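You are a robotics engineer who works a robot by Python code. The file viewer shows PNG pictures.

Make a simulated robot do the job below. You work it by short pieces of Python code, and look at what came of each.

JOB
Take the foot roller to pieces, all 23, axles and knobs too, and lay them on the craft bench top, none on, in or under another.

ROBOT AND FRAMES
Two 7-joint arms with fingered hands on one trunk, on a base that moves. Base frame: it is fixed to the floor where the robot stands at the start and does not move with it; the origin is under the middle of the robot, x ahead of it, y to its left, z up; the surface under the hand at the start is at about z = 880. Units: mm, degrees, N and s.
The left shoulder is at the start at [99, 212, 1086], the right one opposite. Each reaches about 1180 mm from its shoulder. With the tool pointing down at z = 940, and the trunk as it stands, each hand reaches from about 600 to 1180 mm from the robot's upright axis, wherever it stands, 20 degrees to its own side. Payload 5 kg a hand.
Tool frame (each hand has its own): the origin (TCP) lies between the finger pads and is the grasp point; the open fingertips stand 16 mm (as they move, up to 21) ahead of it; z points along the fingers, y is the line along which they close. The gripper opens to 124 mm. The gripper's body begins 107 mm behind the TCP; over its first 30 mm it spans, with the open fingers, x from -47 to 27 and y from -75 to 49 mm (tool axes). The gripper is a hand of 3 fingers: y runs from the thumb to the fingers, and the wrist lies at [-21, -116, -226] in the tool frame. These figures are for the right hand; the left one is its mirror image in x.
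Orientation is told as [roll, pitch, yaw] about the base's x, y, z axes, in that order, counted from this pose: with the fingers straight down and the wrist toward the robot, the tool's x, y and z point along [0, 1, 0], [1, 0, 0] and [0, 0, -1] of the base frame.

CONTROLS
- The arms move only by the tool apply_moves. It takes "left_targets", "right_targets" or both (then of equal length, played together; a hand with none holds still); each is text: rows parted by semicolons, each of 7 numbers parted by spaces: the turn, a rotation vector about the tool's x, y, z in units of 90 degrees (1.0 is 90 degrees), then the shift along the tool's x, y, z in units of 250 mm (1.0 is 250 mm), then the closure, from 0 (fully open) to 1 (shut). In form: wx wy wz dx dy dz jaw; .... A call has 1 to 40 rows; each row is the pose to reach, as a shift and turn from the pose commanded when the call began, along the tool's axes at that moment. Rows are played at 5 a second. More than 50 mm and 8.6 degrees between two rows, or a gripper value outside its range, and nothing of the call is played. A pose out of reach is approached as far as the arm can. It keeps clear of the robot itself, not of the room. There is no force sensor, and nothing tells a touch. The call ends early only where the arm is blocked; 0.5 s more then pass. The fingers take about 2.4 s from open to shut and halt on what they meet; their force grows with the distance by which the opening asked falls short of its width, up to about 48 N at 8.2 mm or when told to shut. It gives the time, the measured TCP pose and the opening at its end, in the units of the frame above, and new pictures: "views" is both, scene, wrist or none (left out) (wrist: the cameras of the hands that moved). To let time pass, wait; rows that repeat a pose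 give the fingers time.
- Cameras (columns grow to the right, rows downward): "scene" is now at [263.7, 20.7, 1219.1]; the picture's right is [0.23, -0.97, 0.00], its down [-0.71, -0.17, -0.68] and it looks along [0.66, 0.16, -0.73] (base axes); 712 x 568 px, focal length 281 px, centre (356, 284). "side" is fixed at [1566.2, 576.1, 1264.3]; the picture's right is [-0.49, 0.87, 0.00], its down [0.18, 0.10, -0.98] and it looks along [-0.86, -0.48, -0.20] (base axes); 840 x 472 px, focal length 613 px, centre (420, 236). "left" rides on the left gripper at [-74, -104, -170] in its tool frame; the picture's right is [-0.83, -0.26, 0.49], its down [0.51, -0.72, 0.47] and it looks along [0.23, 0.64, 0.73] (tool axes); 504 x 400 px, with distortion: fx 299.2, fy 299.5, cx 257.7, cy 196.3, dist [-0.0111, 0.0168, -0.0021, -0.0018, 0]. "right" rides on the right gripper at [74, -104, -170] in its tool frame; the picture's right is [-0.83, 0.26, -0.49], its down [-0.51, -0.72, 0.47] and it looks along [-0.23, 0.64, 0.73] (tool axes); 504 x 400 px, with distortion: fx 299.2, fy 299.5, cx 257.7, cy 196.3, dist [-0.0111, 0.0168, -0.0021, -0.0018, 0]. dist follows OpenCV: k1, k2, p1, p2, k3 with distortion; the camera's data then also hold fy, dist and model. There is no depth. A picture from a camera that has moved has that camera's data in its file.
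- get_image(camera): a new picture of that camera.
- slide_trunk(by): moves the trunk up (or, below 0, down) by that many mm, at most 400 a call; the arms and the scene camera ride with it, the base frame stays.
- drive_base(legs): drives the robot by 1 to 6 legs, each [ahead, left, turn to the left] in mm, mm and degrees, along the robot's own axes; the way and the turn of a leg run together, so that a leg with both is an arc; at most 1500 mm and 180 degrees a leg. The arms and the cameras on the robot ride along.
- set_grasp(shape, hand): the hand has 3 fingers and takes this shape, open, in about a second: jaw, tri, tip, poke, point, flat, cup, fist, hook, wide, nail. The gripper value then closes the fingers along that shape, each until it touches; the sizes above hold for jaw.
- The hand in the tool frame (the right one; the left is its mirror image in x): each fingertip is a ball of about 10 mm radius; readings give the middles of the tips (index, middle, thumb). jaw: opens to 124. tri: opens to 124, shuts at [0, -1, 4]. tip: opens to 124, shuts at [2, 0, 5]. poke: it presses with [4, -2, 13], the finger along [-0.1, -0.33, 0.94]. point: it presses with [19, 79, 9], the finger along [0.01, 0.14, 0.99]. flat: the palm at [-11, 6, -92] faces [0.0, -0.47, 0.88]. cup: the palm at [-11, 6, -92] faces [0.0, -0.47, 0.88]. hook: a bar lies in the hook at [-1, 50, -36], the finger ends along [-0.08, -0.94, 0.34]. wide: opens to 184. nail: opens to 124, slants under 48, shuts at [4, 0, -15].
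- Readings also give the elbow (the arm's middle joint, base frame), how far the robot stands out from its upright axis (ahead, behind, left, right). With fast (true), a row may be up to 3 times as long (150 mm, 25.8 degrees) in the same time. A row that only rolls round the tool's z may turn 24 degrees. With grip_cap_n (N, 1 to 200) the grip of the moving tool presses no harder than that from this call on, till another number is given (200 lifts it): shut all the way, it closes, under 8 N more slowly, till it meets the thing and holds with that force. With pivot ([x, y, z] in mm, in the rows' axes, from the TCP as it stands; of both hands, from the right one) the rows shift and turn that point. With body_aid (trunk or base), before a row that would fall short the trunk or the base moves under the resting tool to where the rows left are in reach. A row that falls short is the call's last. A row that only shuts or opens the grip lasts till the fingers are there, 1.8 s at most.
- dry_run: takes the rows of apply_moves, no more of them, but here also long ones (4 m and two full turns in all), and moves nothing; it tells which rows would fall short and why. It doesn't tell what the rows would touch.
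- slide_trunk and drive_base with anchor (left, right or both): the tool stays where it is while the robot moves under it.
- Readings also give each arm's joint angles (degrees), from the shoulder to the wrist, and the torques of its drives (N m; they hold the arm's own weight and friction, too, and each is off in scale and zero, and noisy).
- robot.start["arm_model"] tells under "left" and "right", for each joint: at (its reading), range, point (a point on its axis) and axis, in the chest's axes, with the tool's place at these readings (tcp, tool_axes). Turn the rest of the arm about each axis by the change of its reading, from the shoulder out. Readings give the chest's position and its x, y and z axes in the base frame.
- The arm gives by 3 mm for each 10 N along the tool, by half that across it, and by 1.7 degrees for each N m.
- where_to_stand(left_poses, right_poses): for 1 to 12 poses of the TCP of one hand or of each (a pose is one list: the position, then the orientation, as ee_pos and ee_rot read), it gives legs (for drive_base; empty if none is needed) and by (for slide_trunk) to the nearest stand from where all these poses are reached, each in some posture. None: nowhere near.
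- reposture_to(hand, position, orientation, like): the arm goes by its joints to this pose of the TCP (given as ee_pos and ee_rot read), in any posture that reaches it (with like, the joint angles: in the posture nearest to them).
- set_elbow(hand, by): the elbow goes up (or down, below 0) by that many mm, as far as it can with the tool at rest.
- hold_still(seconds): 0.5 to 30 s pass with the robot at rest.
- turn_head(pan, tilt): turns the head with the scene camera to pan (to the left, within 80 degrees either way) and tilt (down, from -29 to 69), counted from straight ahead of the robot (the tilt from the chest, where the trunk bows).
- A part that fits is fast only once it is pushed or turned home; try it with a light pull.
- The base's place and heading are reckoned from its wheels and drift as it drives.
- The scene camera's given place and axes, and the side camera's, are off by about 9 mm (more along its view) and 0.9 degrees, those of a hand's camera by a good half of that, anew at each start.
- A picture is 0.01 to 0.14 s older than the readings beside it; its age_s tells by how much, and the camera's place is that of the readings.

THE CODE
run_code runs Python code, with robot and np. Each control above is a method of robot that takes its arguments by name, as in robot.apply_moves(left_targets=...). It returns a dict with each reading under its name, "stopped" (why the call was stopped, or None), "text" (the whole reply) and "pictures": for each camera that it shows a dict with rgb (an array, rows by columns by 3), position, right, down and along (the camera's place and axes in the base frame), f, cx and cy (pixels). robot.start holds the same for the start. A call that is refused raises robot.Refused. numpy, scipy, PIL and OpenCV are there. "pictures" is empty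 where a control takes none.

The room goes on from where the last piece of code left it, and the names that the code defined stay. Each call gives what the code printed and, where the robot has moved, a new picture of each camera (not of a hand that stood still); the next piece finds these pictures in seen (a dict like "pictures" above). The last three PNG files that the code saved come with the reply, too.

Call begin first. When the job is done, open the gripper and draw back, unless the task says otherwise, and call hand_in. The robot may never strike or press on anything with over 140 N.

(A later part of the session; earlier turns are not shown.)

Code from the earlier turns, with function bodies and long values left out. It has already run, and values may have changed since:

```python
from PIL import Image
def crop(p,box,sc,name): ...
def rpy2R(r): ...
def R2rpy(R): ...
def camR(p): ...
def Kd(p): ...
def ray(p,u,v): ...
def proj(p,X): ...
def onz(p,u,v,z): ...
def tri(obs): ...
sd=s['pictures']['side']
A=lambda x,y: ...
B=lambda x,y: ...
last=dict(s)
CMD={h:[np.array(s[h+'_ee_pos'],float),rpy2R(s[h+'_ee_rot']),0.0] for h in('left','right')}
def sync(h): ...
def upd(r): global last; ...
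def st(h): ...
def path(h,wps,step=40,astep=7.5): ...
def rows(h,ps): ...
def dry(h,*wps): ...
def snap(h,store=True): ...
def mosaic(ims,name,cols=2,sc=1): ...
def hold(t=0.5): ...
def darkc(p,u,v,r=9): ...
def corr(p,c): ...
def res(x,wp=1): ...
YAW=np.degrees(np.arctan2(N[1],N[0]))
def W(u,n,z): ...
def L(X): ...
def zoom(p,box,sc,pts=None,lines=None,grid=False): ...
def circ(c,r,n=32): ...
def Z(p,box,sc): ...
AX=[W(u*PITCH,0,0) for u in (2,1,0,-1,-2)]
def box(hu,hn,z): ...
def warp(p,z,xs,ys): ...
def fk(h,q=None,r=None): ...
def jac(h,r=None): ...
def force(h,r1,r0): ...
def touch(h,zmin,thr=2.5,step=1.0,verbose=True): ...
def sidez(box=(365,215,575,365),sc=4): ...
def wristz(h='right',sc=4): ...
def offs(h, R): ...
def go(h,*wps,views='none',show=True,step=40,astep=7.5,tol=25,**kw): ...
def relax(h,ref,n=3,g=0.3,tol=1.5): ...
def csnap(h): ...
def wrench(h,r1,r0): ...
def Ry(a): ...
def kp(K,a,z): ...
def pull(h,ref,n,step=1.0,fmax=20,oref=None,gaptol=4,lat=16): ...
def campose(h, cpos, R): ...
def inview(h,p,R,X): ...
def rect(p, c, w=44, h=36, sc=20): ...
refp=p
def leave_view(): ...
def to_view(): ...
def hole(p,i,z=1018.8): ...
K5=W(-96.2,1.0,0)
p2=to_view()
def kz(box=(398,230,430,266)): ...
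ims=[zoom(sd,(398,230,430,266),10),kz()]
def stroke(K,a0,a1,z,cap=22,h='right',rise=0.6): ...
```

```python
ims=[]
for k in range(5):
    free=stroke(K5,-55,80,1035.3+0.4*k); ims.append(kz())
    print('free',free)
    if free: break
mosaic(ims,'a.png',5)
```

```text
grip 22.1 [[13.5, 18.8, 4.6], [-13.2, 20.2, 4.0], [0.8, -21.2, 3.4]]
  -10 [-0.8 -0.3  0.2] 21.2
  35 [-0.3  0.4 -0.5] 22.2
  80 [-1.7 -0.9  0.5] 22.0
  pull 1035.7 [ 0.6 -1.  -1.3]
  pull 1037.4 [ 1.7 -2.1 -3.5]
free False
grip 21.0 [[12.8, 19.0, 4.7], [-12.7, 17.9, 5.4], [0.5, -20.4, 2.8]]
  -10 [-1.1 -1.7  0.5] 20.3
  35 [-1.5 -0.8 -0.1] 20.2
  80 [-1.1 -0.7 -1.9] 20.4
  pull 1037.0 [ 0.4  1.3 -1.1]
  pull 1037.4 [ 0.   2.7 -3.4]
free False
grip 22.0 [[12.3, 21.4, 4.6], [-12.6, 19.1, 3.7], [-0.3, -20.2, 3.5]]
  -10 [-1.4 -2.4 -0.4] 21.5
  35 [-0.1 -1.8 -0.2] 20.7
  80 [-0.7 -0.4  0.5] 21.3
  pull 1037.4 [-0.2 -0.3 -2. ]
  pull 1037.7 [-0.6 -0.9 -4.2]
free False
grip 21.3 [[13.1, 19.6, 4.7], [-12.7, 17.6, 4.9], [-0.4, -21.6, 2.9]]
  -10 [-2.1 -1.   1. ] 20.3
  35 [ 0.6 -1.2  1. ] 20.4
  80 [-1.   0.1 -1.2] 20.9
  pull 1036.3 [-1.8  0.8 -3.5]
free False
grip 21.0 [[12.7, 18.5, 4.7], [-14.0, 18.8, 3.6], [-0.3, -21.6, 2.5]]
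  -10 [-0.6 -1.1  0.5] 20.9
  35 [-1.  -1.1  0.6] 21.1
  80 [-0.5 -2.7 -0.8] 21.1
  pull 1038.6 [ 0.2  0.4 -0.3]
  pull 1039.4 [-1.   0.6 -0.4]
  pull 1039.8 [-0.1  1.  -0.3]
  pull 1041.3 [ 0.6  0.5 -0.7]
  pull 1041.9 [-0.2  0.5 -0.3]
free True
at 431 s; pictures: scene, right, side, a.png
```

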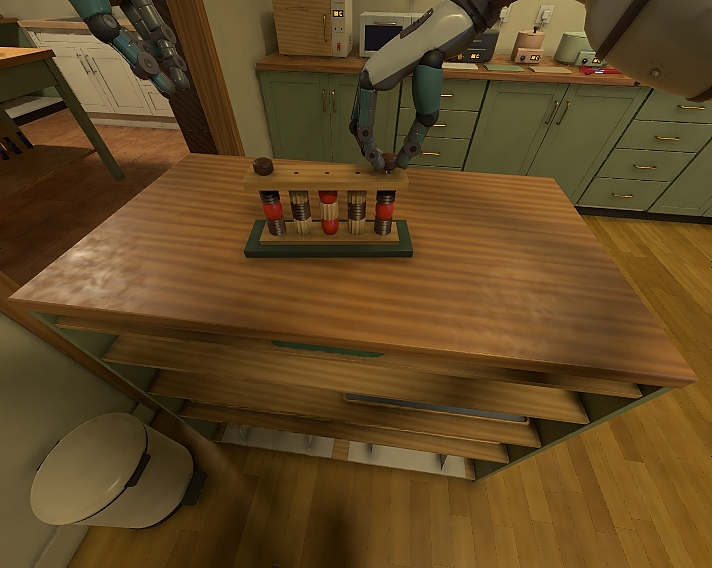

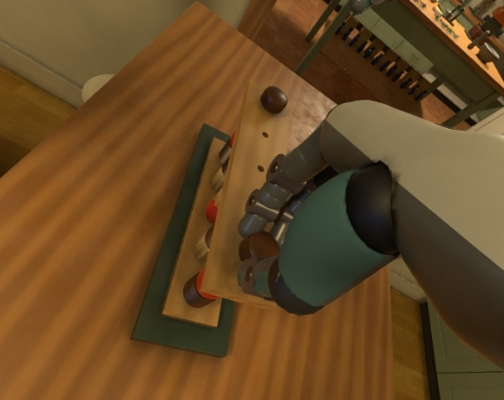

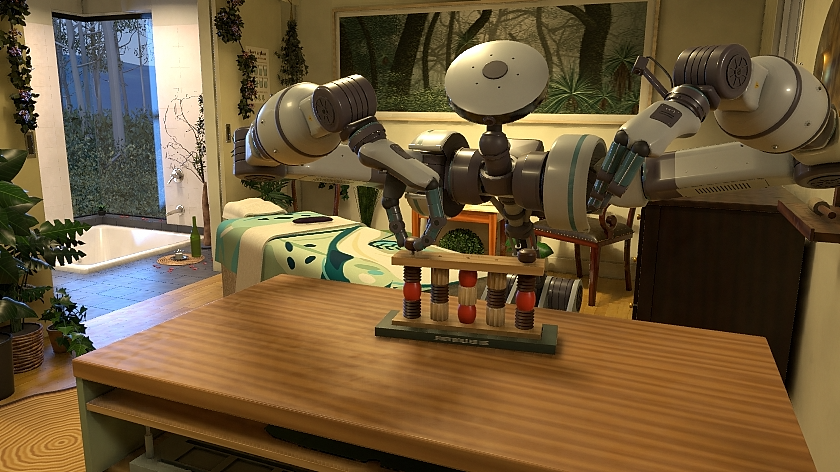

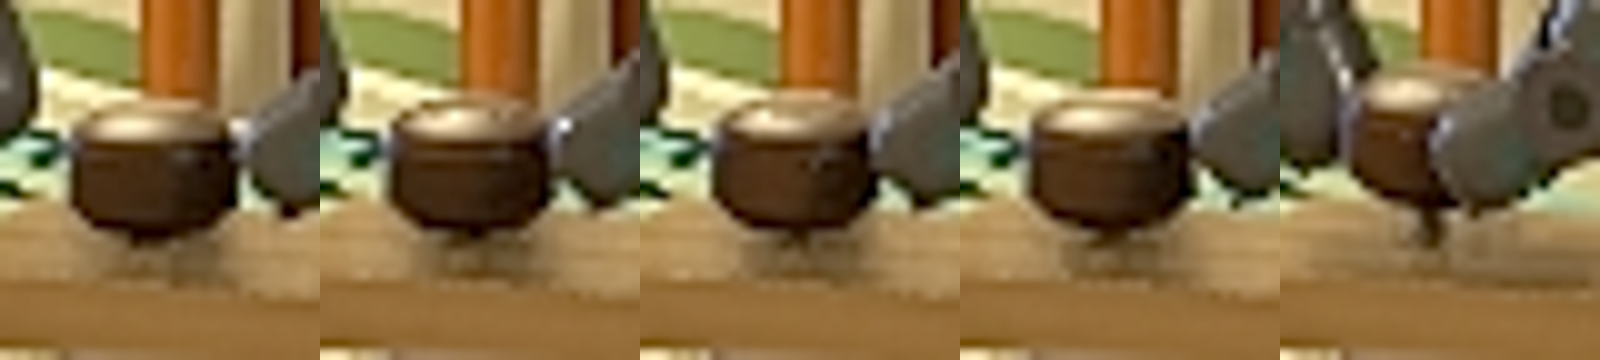

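```python
r0=dict(last)
pull('right',r0,8,step=2,fmax=3)
i1=kz((393,215,435,266))
go('right',dict(d=[0,0,20]),step=5)
mosaic([i1,kz((393,205,435,266)),wristz()],'a.png',2)
```

```text
1045.0 [684.5, 67.1, 1045.4] [ 0.2  0.1 -0.1] 17.7
1047.0 [683.9, 68.0, 1046.9] [0.6 0.  0. ] 17.9
1049.0 [684.8, 68.5, 1049.2] [ 0.2 -0.  -0. ] 17.9
1051.0 [686.1, 66.8, 1050.8] [0.4 0.2 0.1] 17.9
1053.0 [686.0, 68.2, 1054.2] [ 0.2 -0.   0.2] 17.9
1055.0 [684.2, 67.0, 1054.9] [ 0.2 -0.   0.1] 17.9
1057.0 [684.8, 66.8, 1057.6] [ 0.3 -0.   0.4] 17.9
1059.0 [684.4, 66.8, 1058.2] [-0.1  0.3 -0. ] 17.9
right t 437.0 pos [ 683.8   68.8 1079.6] rot [ 0.1 -0.1 94.9] gap 17.9 err [-3.3  0.2  0.6] q [135.6  30.1 -77.5  95.1 117.3 -73.3 -27.5]
at 437 s; pictures: scene, right, side, a.png
```

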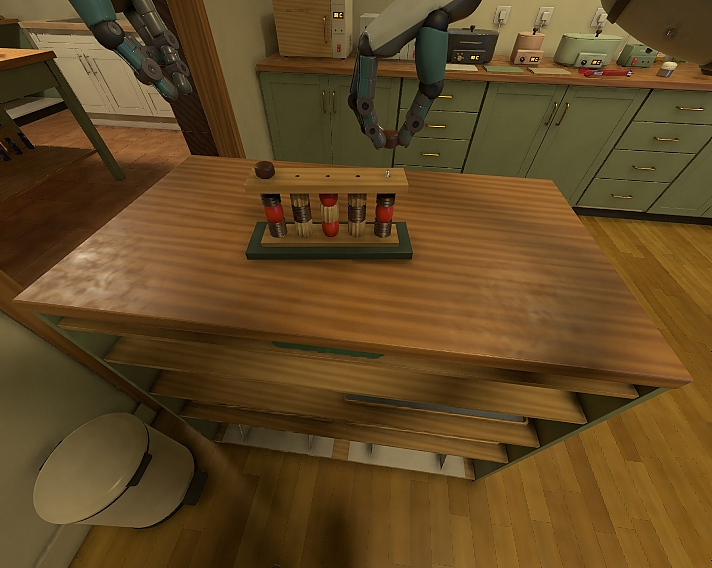

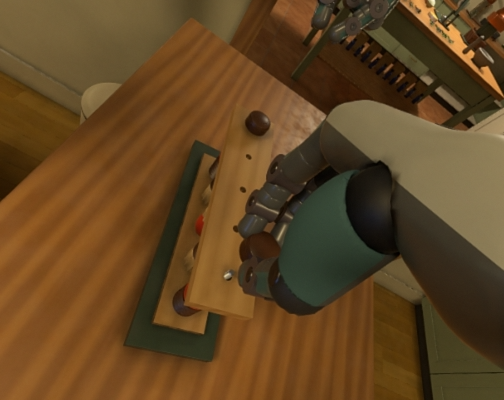

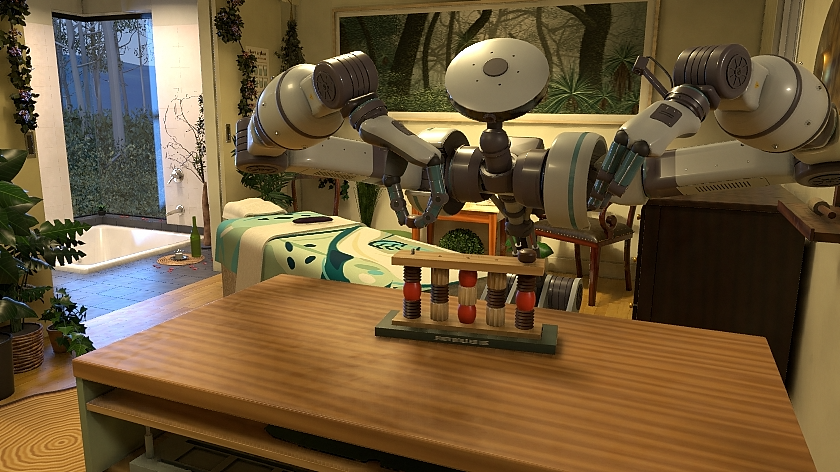

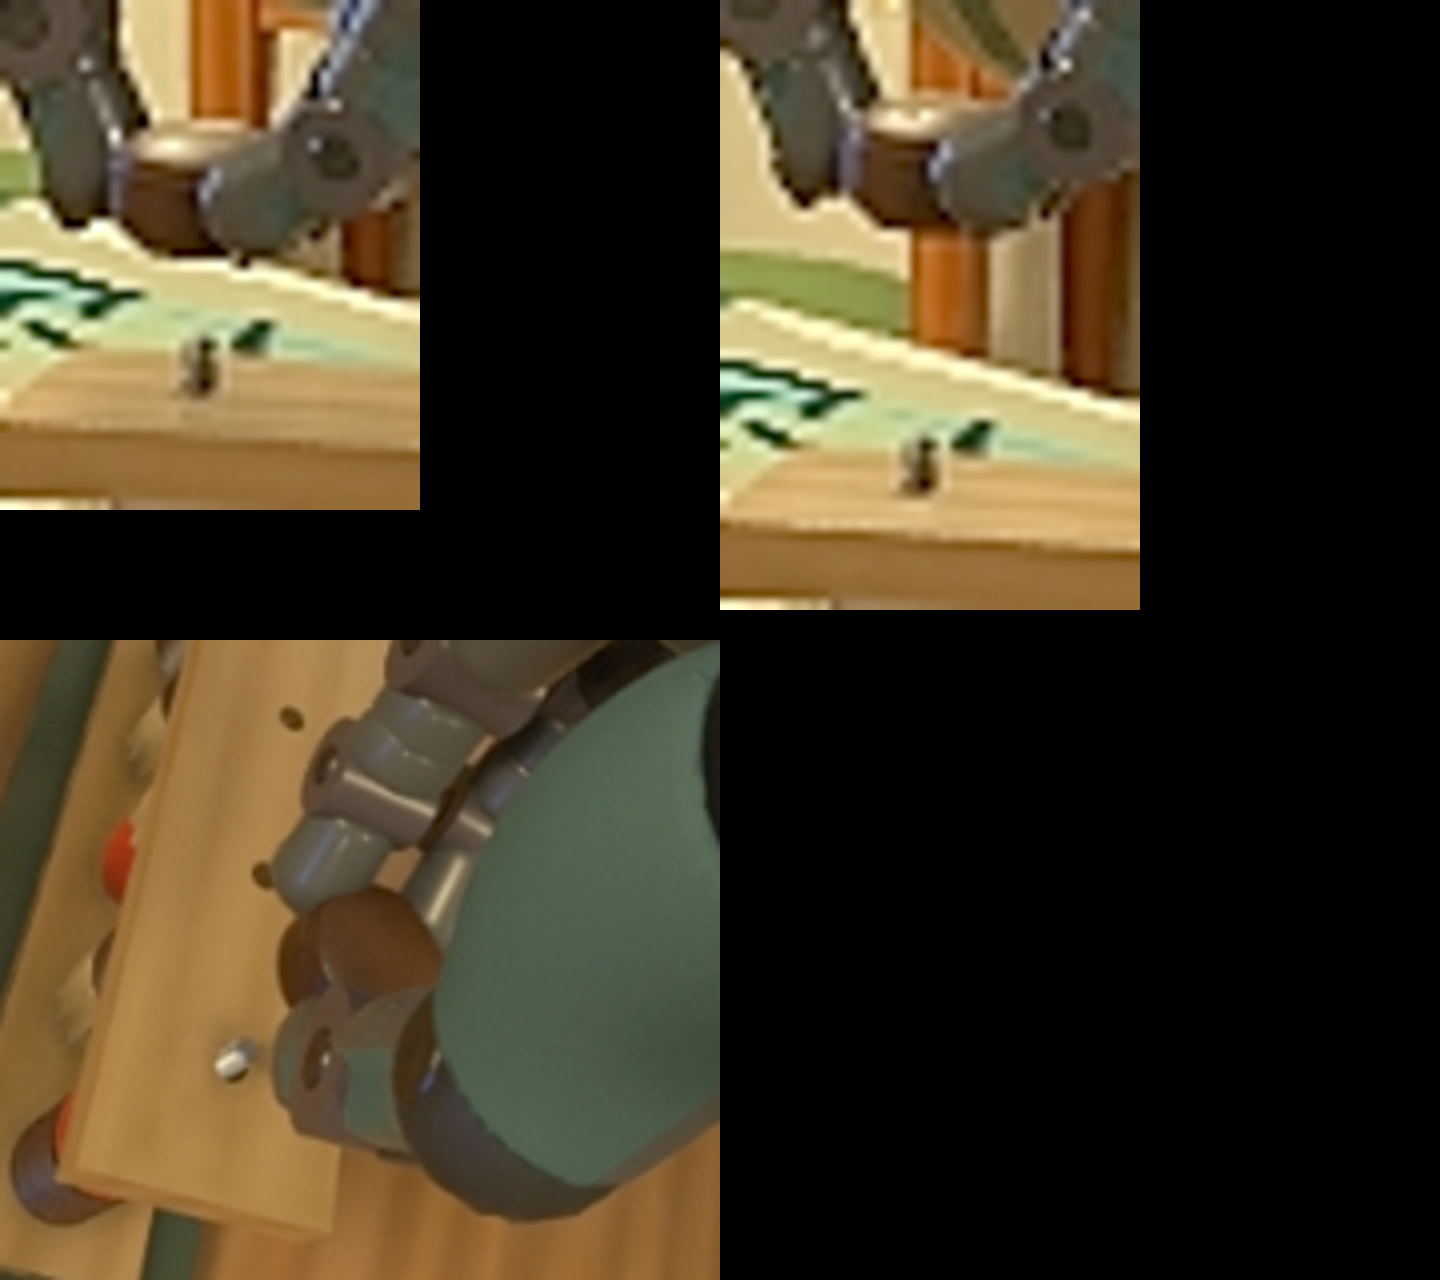

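```python
TA=np.array([0.995,0.1,0]);TB=np.array([-0.1,0.995,0]);TY=5.7
def T(a,b,z=0): return np.array([514,-362,z])+a*TA+b*TB
RT=rpy2R([0,0,TY])
def setdown(h,P,R,zc,jopen=0.64,zsafe=1085,lift=True,margin=5):
    # zc: expected TCP height at contact
    p=CMD[h][0]
    go(h,dict(p=[p[0],p[1],max(p[2],zsafe)]),dict(p=[P[0],P[1],max(p[2],zsafe)],R=R),dict(p=[P[0],P[1],zc+30]),dict(p=[P[0],P[1],zc+margin+3],step=10),dict(d=[0,0,-3],step=1.5),show=False)
    ok=touch(h,zc-5,thr=1.8,step=1.0,verbose=False); print('touch',ok,'cmd z %.1f'%CMD[h][0][2],last[h+'_ee_pos'],'gap',last[h+'_finger_gap'],'elbow',last[h+'_elbow'])
    if not ok: raise RuntimeError('no touch')
    go(h,dict(d=[0,0,0.7]),show=False)
    j0=min(1,1-(last[h+'_finger_gap']-4)/124)
    go(h,dict(j=j0),dict(j=jopen,n=6,jramp=True),dict(n=1),show=False)
    if lift: go(h,dict(d=[0,0,40],step=10),show=False)
setdown('right',T(390,310),RT,897)
mosaic([wristz(),sidez((200,250,410,400))],'a.png')
```

```text
touch True cmd z 893.0 [868.7, -14.3, 894.2] gap 20.0 elbow [519.6, -416.3, 1181.5]
at 451 s; pictures: scene, right, side, a.png
```

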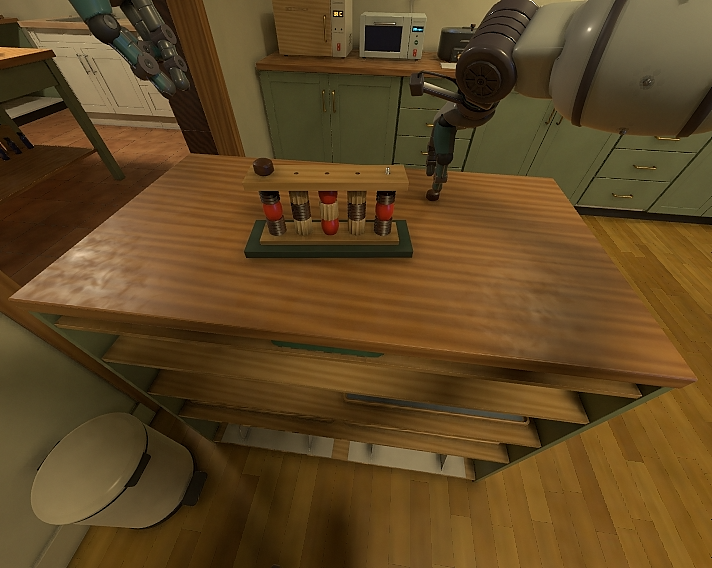

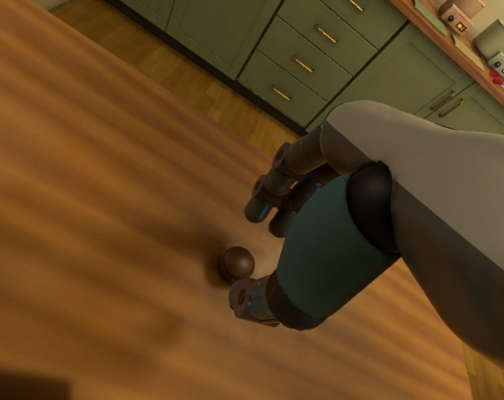

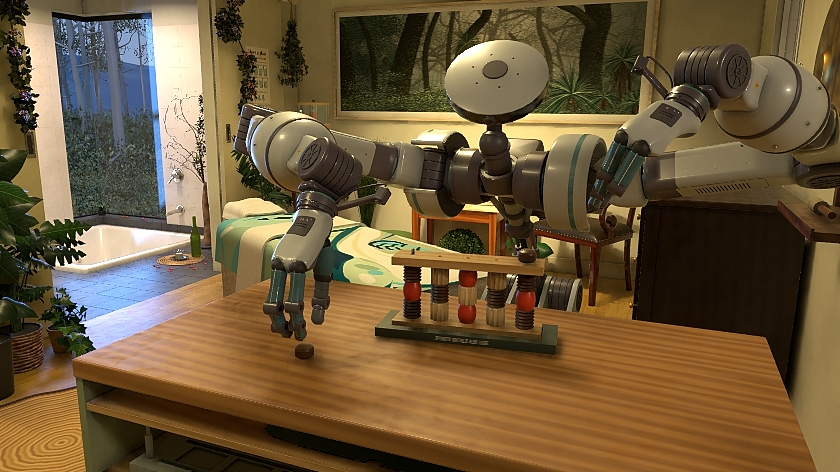

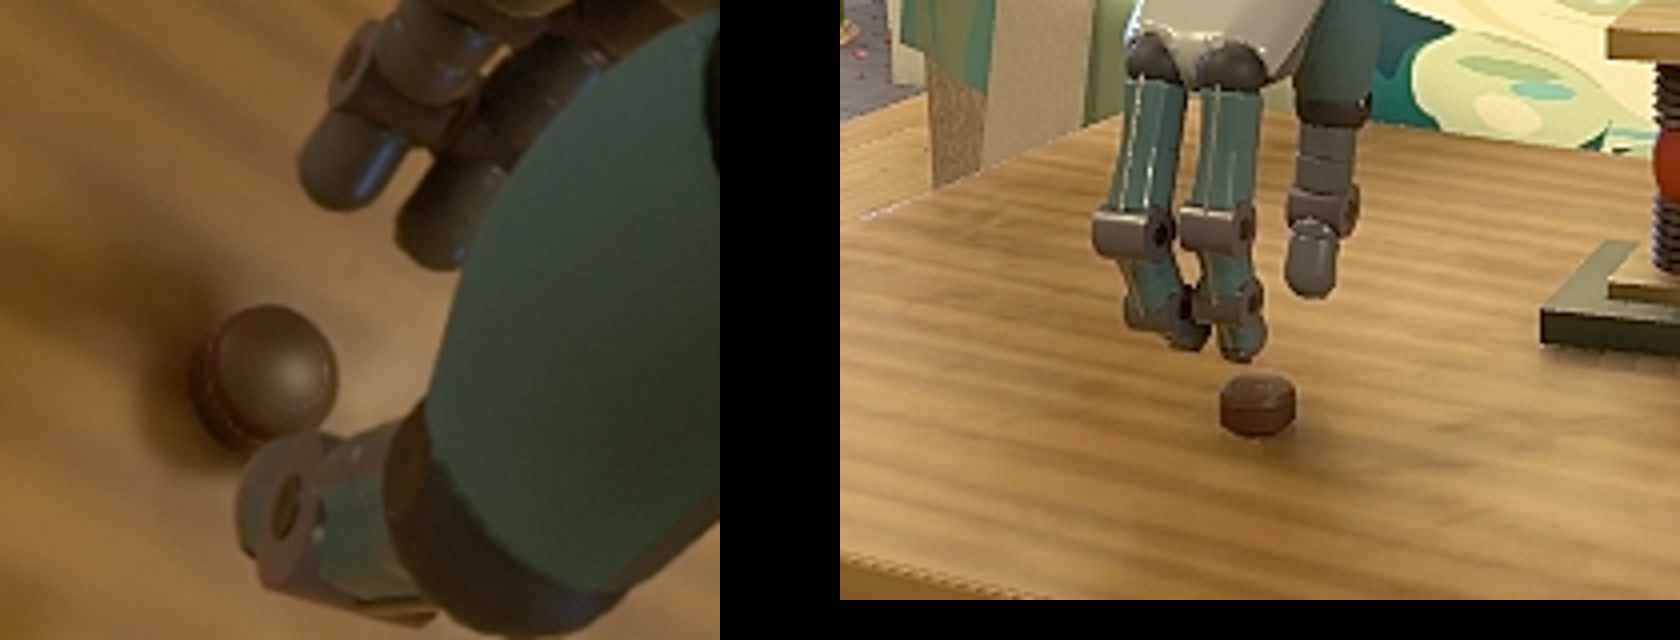

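```python
go('left',dict(p=[600,500,1140],R=[0,0,0]))
go('right',dict(d=[0,0,160]),kp(AX[2],30,1100),kp(AX[0],30,1080)); p=csnap('right')
print([hole(p,i) for i in (1,)])
K1=W(94.5,0.5,0)
Image.fromarray(zoom(p,(170,200,320,330),6,lines=[circ(K1+[0,0,z],14) for z in (1023,1034)])).save('a.png')
for a0,a1 in((-55,80),(-30,90)):
    r=robot.dry_run(right_targets=rows('right',path('right',[kp(K1,a0,1040),kp(K1,a1,1034)],150,8))); print(r['text'])
```

```text
left t 452.4 pos [ 600.   500.4 1139.2] rot [-0.3 -0.1  0.1] gap 2.5 err [ 0.   0.4 -0.8] q [ 35.2  95.6  33.4 113.1  92.4 -83.8  26.5]
right t 455.7 pos [ 635.1  252.3 1080.9] rot [ 0.1  0.3 44.6] gap 46.1 err [-0.9 -1.4  0.9] q [151.2  12.9 -90.2 102.   87.6 -64.9  50.8]
[array([  43.5,    2.5, 1018.8])]
every row is in reach
right fingertips at the last pose, as now bent (base frame): [[622.0, 282.0, 1029.0], [646.0, 284.0, 1028.0], [639.0, 217.0, 1031.0]]
every row is in reach
right fingertips at the last pose, as now bent (base frame): [[617.0, 279.0, 1029.0], [640.0, 285.0, 1028.0], [645.0, 219.0, 1031.0]]
at 456 s; pictures: scene, right, left, side, a.png
```

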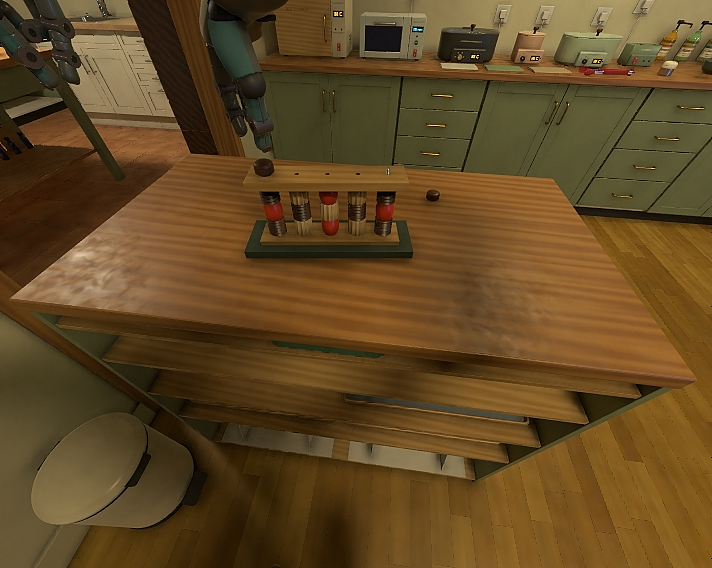

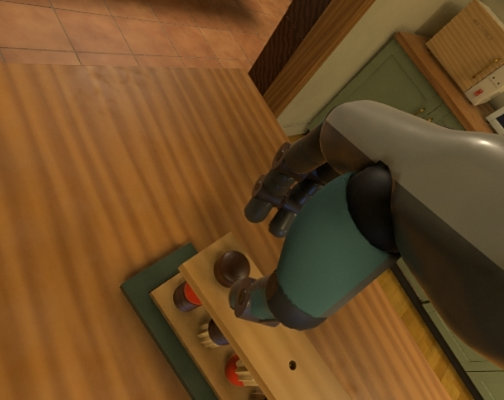

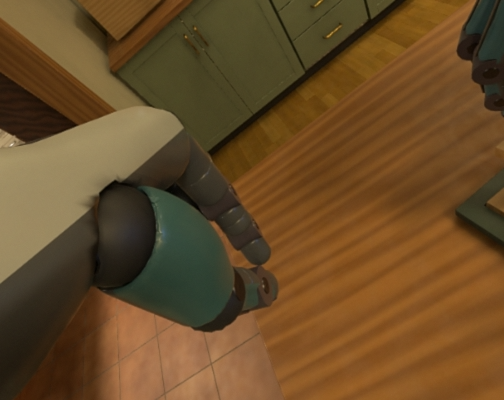

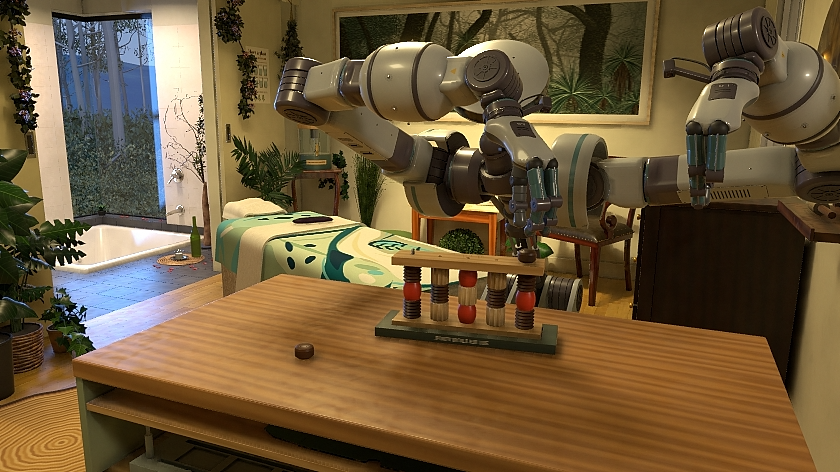

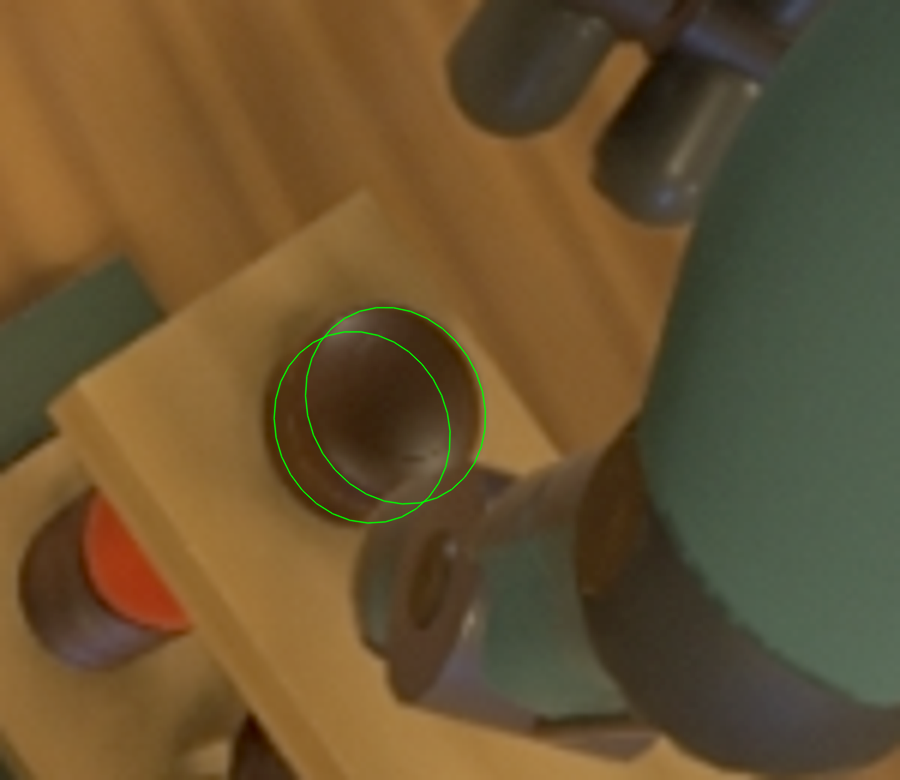

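```python
K1=W(95.0,-0.2,0)
go('right',kp(K1,-35,1060))
bx=(511,236,543,272)
ims=[zoom(sd,bx,10)]
for k in range(4):
    free=stroke(K1,-35,90,1034+0.15*k,cap=25 if k==0 else 22); ims.append(kz(bx))
    print('free',free,last['right_joint angles'])
    if free: break
mosaic(ims,'a.png',5)
```

```text
right t 458.0 pos [ 633.5  253.5 1058.7] rot [ -0.2   0.1 -20.3] gap 46.1 err [-2.  -1.6 -1.3] q [ 153.7   -1.   -93.    95.6   83.9 -100.1  113.6]
grip 21.4 [[13.2, 18.9, 5.2], [-13.3, 13.8, 4.0], [-4.9, -26.0, 3.2]]
  7 [ 2.3 -3.4 -0.1] 15.0
  48 [ 1.6 -2.5  1.1] 9.5
Traceback (most recent call last):
  File "code37", line 7, in <module>
    free=stroke(K1,-35,90,1034+0.15*k,cap=25 if k==0 else 22); ims.append(kz(bx))
  File "code32", line 11, in stroke
    if r[h+'_finger_gap']<15: raise RuntimeError('grip lost')
                              ^^^^^^^^^^^^^^^^^^^^^^^^^^^^^^^
RuntimeError: grip lost
at 465 s; pictures: scene, right, side
```

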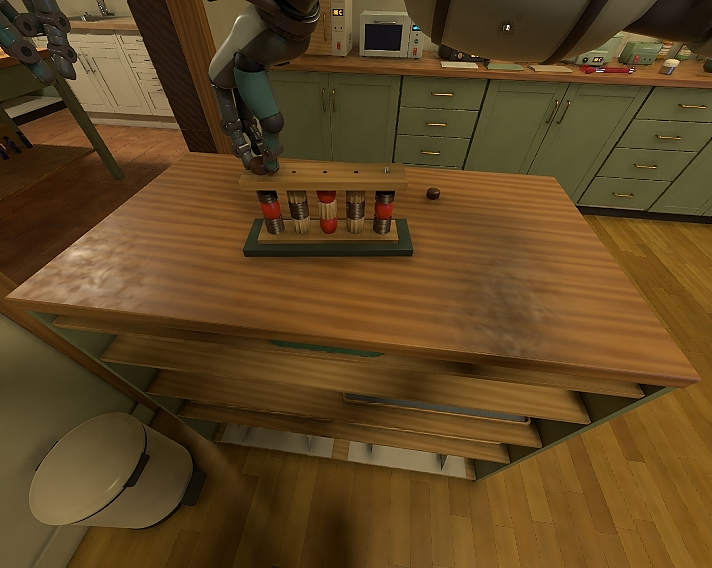

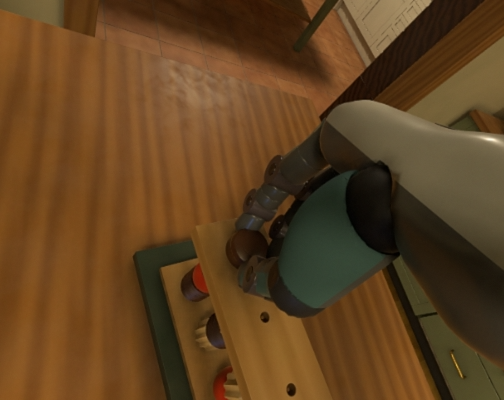

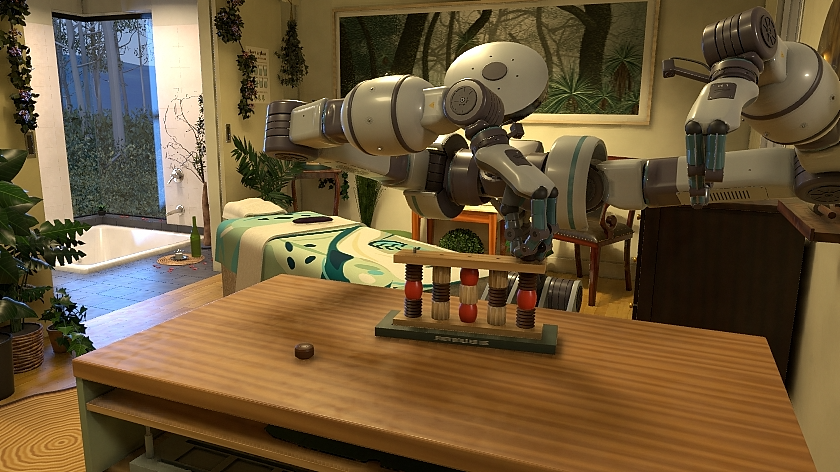

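```python
print(last['right_fingertips'])
s0=sidez()
go('right',dict(j=0.88),dict(j=0.64,n=8,jramp=True),dict(n=2)); go('right',dict(d=[0,0,25]),step=8)
s1=sidez()
ims=[]
for a_,c in((48,K1),(0,AX[1]),(70,AX[2])):
    go('right',kp(c,a_,1075)); p=csnap('right')
    print([hole(p,i) for i in (1,2,3)])
    u,v=proj(p,K1+[0,0,1028])[0].astype(int)
    ims.append(zoom(p,(u-45,v-45,u+45,v+45),6,lines=[circ(K1+[0,0,z],14) for z in (1023,1032)]))
mosaic([s0,s1],'a.png');mosaic(ims,'b.png',3)
```

```text
[[14.4, 18.9, 6.4], [-13.0, 2.4, 0.4], [0.3, -18.3, 1.9]]
right t 468.9 pos [ 634.4  251.5 1033.6] rot [-0.1  0.  63.1] gap 44.5 err [-1.9 -1.8 -0.8] q [141.   14.7 -85.1 101.7  88.9 -62.2  28.8]
right t 470.2 pos [ 634.7  252.  1058.9] rot [-0.1  0.  63.1] gap 44.1 err [-1.6 -1.3 -0.5] q [142.1  14.4 -83.5 100.5  90.7 -63.9  27.8]
right t 471.0 pos [ 636.5  251.1 1074.9] rot [ 0.  0. 63.] gap 44.1 err [ 0.3 -2.2 -0.1] q [142.7  14.2 -82.5  99.4  91.7 -65.   27. ]
numpy/_core/fromnumeric.py:3860: RuntimeWarning: Mean of empty slice.
  return _methods._mean(a, axis=axis, dtype=dtype,
numpy/_core/_methods.py:144: RuntimeWarning: invalid value encountered in scalar divide
  ret = ret.dtype.type(ret / rcount)
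Traceback (most recent call last):
  File "code38", line 9, in <module>
    print([hole(p,i) for i in (1,2,3)])
           ~~~~^^^^^
  File "code29", line 19, in hole
    uv=proj(p,AX[i]+[0,0,z])[0]; uv=darkc(p,*uv,8); return L(onz(p,*darkc(p,*uv,7),z))
                                    ~~~~~^^^^^^^^^
  File "code6", line 13, in darkc
    return u+(w*xx).sum()/w.sum(), v+(w*yy).sum()/w.sum()
              ~^~~
ValueError: operands could not be broadcast together with shapes (0,17) (17,17)
at 471 s; pictures: scene, right, side
```

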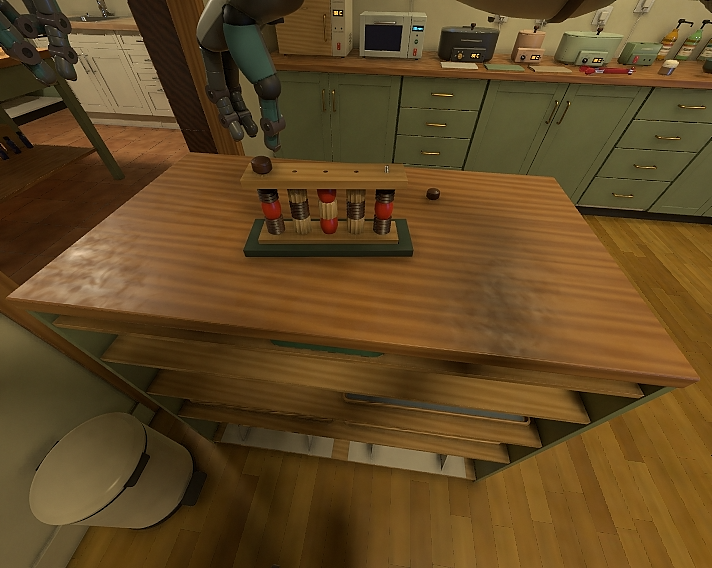

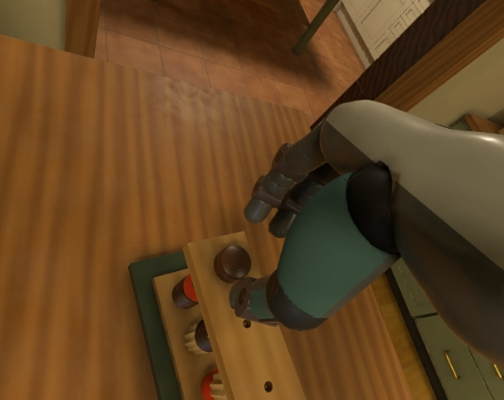

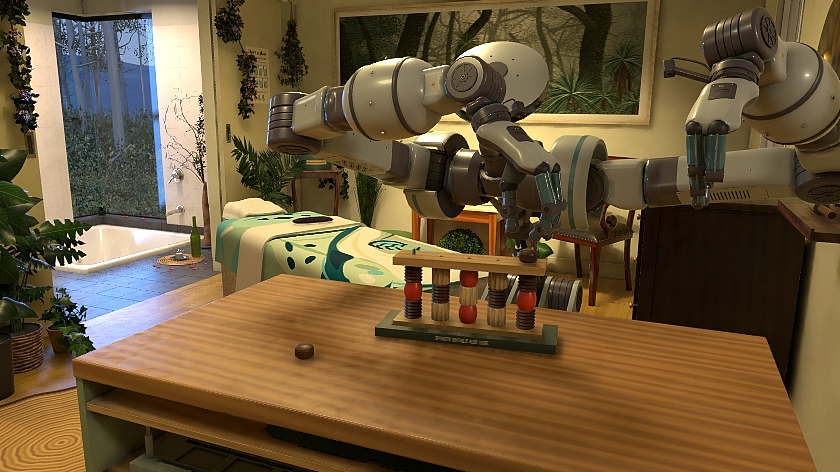

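```python
def hole(p,i,z=1018.8):
    try:
        uv=proj(p,AX[i]+[0,0,z])[0]; uv=darkc(p,*uv,9); return L(onz(p,*darkc(p,*uv,8),z))
    except Exception: return None
ims=[];OBH={1:[],2:[],3:[]}
for a_,c in((48,K1),(0,AX[1]),(70,AX[3])):
    go('right',kp(c,a_,1085)); p=csnap('right')
    print([hole(p,i) for i in (1,2,3)])
    u,v=proj(p,K1+[0,0,1028])[0].astype(int)
    ims.append(zoom(p,(u-45,v-45,u+45,v+45),6,lines=[circ(K1+[0,0,z],14) for z in (1023,1032)]))
mosaic([s0,s1,zoom(sd,(365,215,575,365),4),sidez()],'a.png');mosaic(ims,'b.png',3)
```

```text
right t 471.8 pos [ 636.2  253.5 1085.7] rot [-0.1  0.  63.1] gap 44.1 err [-0.   0.2  0.7] q [144.4  13.9 -82.5  98.6  93.4 -65.1  26.5]
[array([  48.8,    0.8, 1018.8]), None, None]
right t 473.7 pos [ 646.2  205.8 1086.1] rot [ 0.1 -0.1 14.9] gap 44.1 err [-1.6 -2.6  1.1] q [151.8  13.3 -88.3 105.2  79.7 -82.9  79.8]
[array([  50.2,   -0.8, 1018.8]), array([ -10.3,    7.9, 1018.8]), array([ -36.8,    0.8, 1018.8])]
right t 476.9 pos [ 672.5  113.6 1084.6] rot [ 0.   0.  84.8] gap 44.1 err [-0.9 -1.7 -0.4] q [136.1  26.6 -74.8  97.6 108.6 -71.7 -10.8]
[array([  48.5,   -1. , 1018.8]), array([   0.9,   -0.8, 1018.8]), array([ -46.8,   -0.8, 1018.8])]
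at 477 s; pictures: scene, right, side, a.png, b.png
```

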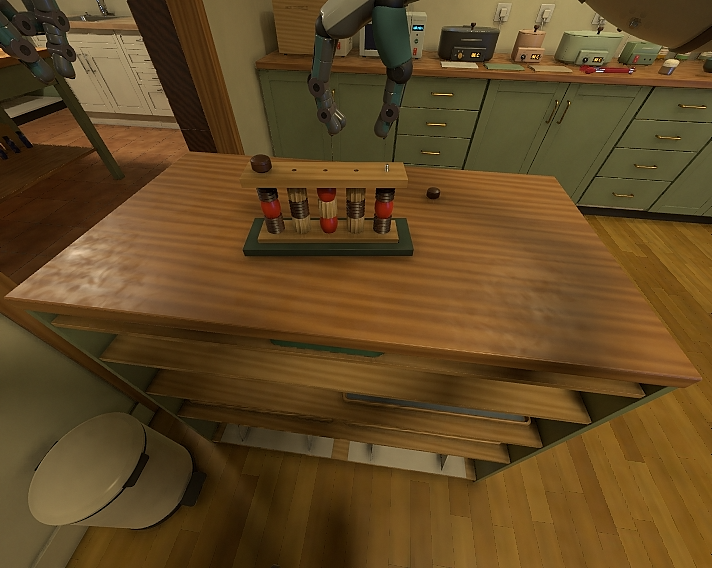

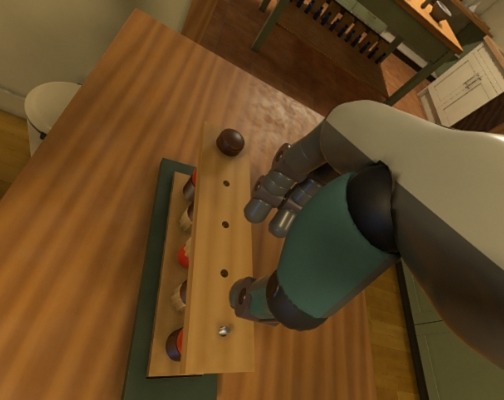

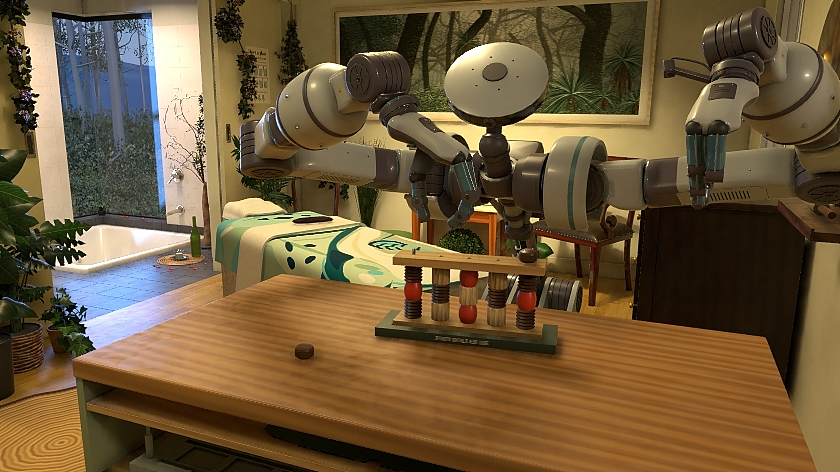

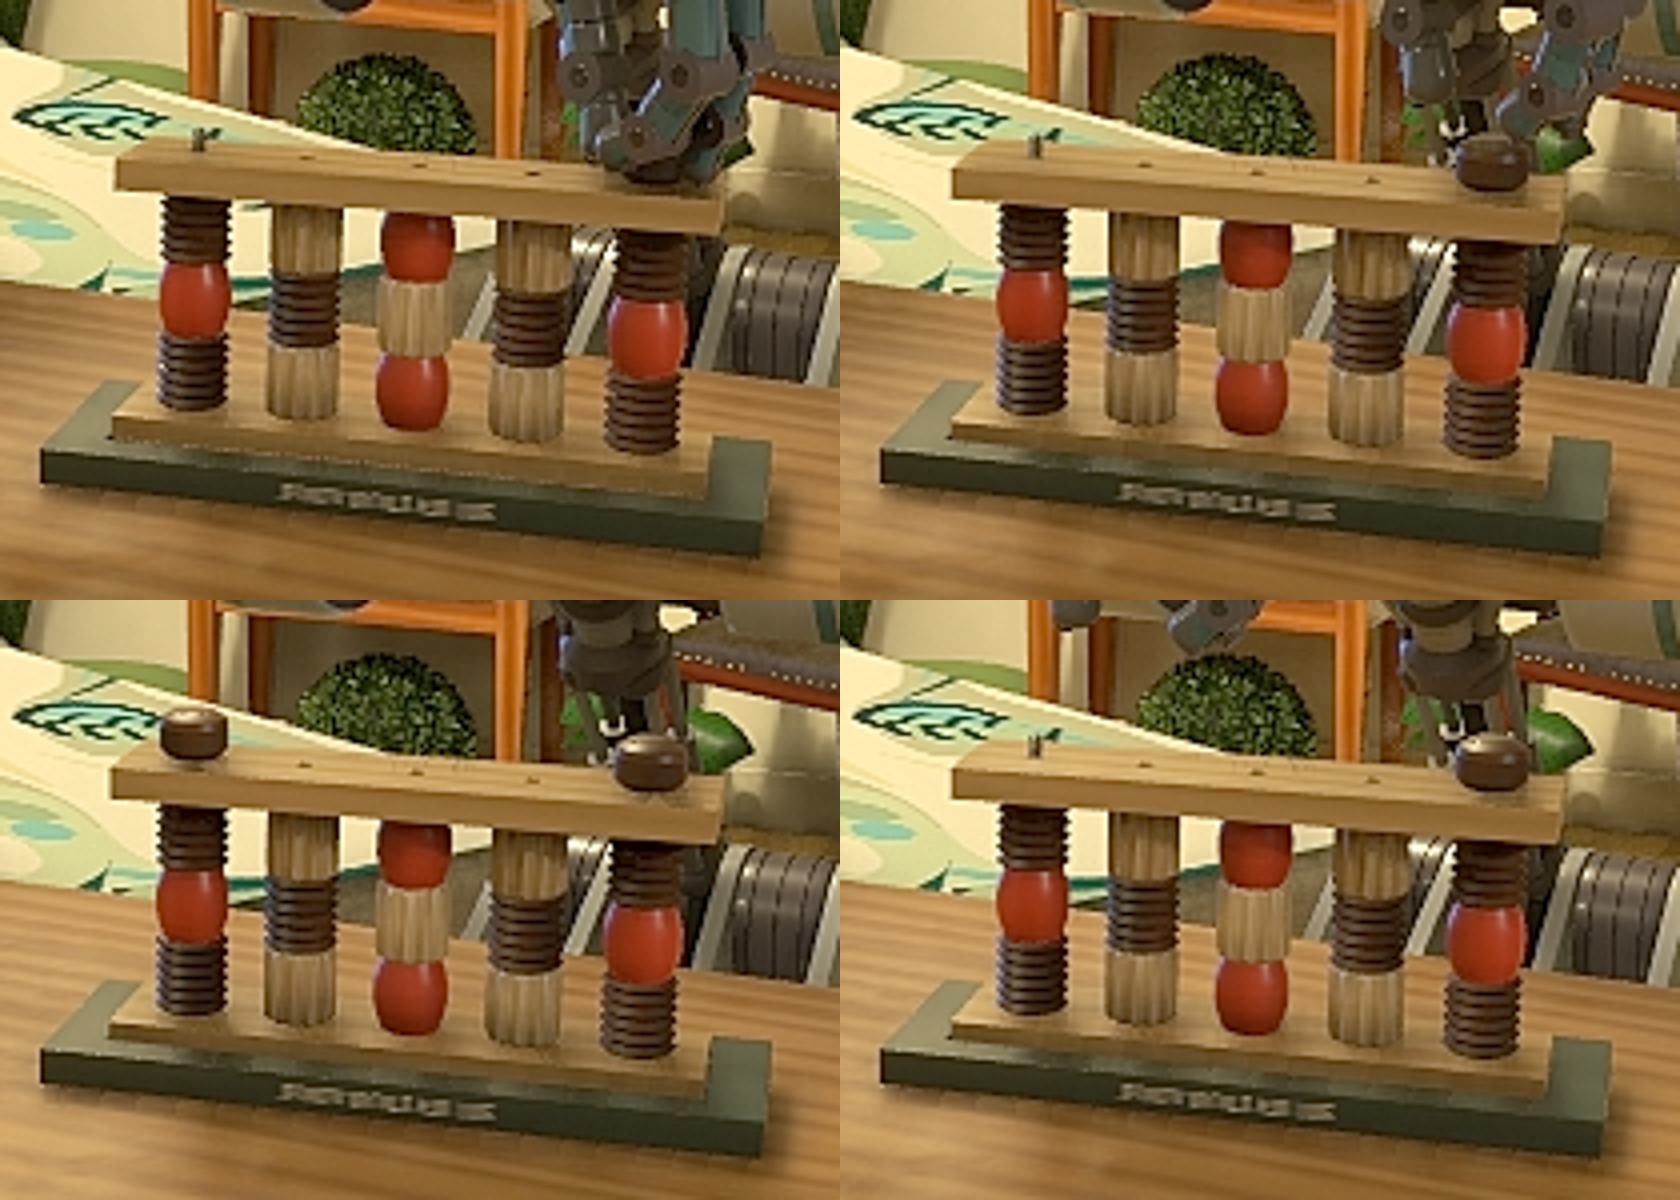

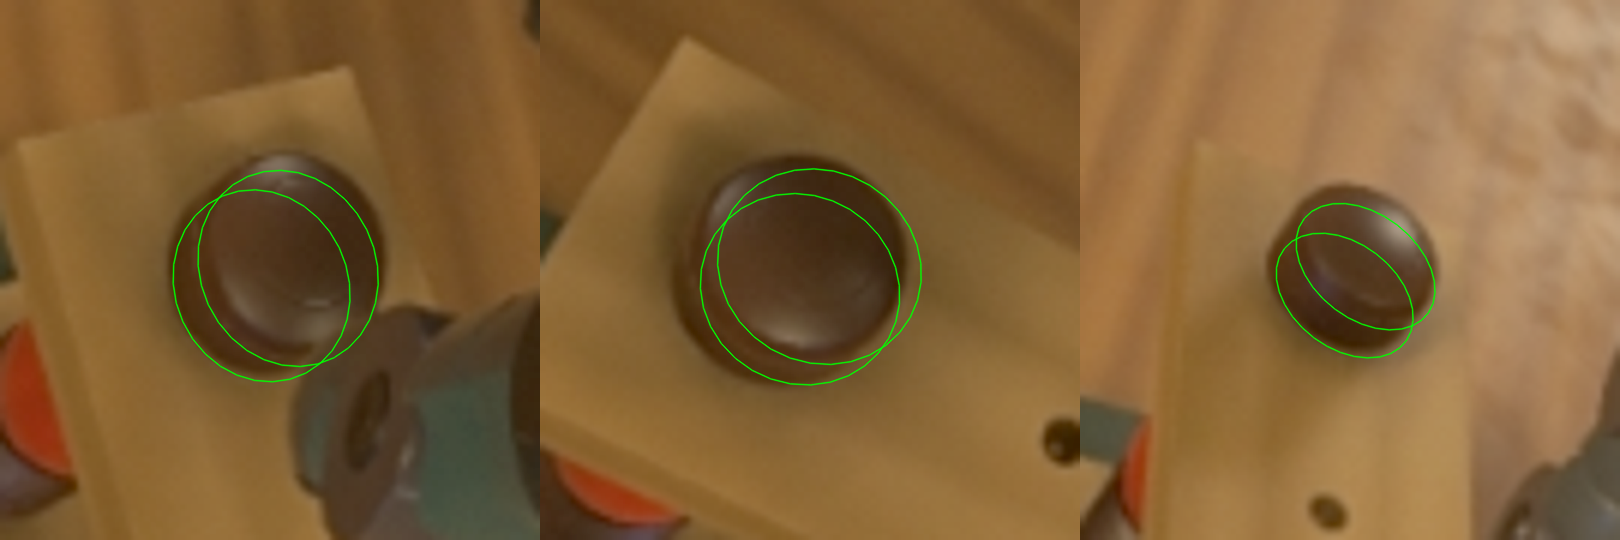

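```python
K1=W(96.8,-0.5,0)
def stroke(K,a0,a1,z,cap=20,h='right',rise=0.5,test=True,nseg=4):
    go(h,kp(K,a0,z+8),show=False,step=10,astep=8); e=[]
    for dz in (4,1.5):
        r=go(h,kp(K,a0,z+dz),step=2,show=False); e.append(np.array(r[h+'_ee_pos'])-CMD[h][0])
    b=-np.mean(e,0)*[0.8,0.8,0]
    for tr in range(3):
        go(h,kp(K+b,a0,z),step=2,show=False)
        go(h,dict(j=1.0),dict(n=6),grip_cap_n=cap,show=False); ft=np.array(last[h+'_fingertips']); print('grip',b[:2],last[h+'_finger_gap'],ft.tolist())
        if abs(ft[0,1]-ft[1,1])<4 and abs(ft[2,0])<2.6: break
        go(h,dict(j=0.64),dict(n=2),show=False); b=b+np.sign(ft[0,1]-ft[1,1])*1.2*CMD[h][1][:,0]
    else: raise RuntimeError('no good grip')
    for i,a_ in enumerate(np.linspace(a0,a1,nseg+1)[1:]):
        r=go(h,kp(K+b,a_,z+rise*(i+1)/nseg),astep=6,show=False); ft=np.array(r[h+'_fingertips']); print('  %.0f'%a_,np.array(r[h+'_ee_pos'])-CMD[h][0],r[h+'_finger_gap'],'%.1f %.1f'%(ft[0,1]-ft[1,1],ft[2,0]))
        if r[h+'_finger_gap']<16: raise RuntimeError('grip lost')
    go(h,dict(d=[0,0,0.5]),show=False); r0=dict(last)
    for i in range(5):
        if test: r=go(h,dict(d=[0,0,1]),show=False); F=force(h,r,r0); print('  pull',r[h+'_ee_pos'][2],F)
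        if not test or F[2]<-2.6:
            go(h,kp(K+b,a1,z+rise),step=2,show=False); go(h,dict(j=0.64),dict(n=2),show=False); go(h,dict(d=[0,0,8]),show=False); return False
    return True
go('right',kp(K1,-30,1075),kp(K1,-30,1050))
ims=[zoom(sd,bx,10)]
for k in range(4):
    free=stroke(K1,-30,90,1034+0.15*k,test=False); ims.append(kz(bx))
    print('free',free,last['right_joint angles'])
mosaic(ims,'a.png',5)
```

```text
right t 480.5 pos [ 634.6  255.8 1049. ] rot [  0.1   0.2 -15.1] gap 44.1 err [-0.1 -0.9 -1. ] q [153.6   0.2 -93.1  97.5  82.4 -96.8 109.9]
grip [-0.1  1.1] 25.6 [[12.3, 20.7, 4.1], [-13.8, 19.3, 5.2], [1.0, -21.2, 1.2]]
  0 [ 0.1 -1.6  0.2] 23.9 2.3 0.4
  30 [ 1.2 -1.4 -0.5] 21.8 2.3 0.4
  60 [-0.2 -1.3 -0.4] 22.4 2.6 0.4
  90 [ 0.4 -0.7 -0.4] 21.8 3.1 0.4
free False [130.4, 10.0, -74.7, 88.1, 109.9, -72.7, -25.6]
grip [0.7 1.8] 26.8 [[12.3, 20.3, 2.9], [-13.3, 17.9, 4.3], [0.6, -22.1, 1.7]]
  0 [ 0.3 -2.7 -1. ] 23.3 2.9 1.8
  30 [-0.4 -2.  -0.8] 22.9 1.8 0.6
  60 [-1.7 -1.9 -0.4] 23.4 2.5 0.6
  90 [-0.1 -1.1 -0.7] 23.1 1.5 0.6
free False [133.2, 10.2, -76.1, 87.8, 112.1, -71.9, -25.9]
grip [0.5 1.4] 25.5 [[12.2, 23.1, 3.4], [-13.2, 18.8, 4.3], [-3.6, -24.2, 3.1]]
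grip [0.8 2.6] 26.2 [[12.1, 20.5, 3.8], [-12.5, 19.5, 4.7], [0.7, -20.4, 2.2]]
  0 [-0.  -1.9 -1.1] 25.9 1.0 0.4
  30 [-1.3 -2.5 -0.1] 25.3 0.7 1.6
  60 [-1.5 -2.3 -0.2] 25.2 1.6 1.6
  90 [-0.2 -2.9 -0.2] 22.7 2.1 1.6
free False [130.9, 9.8, -74.6, 87.9, 110.1, -72.7, -25.6]
grip [1.7 1.7] 26.8 [[11.8, 20.0, 4.2], [-12.3, 16.8, 3.6], [-1.1, -21.1, 2.2]]
  0 [-0.2 -2.5 -2.3] 22.1 3.3 -1.1
  30 [-1.1 -1.9 -2. ] 21.0 3.1 -1.8
  60 [-0.5 -1.4 -0.8] 21.8 4.7 -0.4
  90 [-0.9 -1.  -0.8] 20.8 3.4 -1.8
free False [129.8, 9.9, -73.7, 88.1, 109.2, -73.3, -25.5]
at 552 s; pictures: scene, right, side, a.png
```

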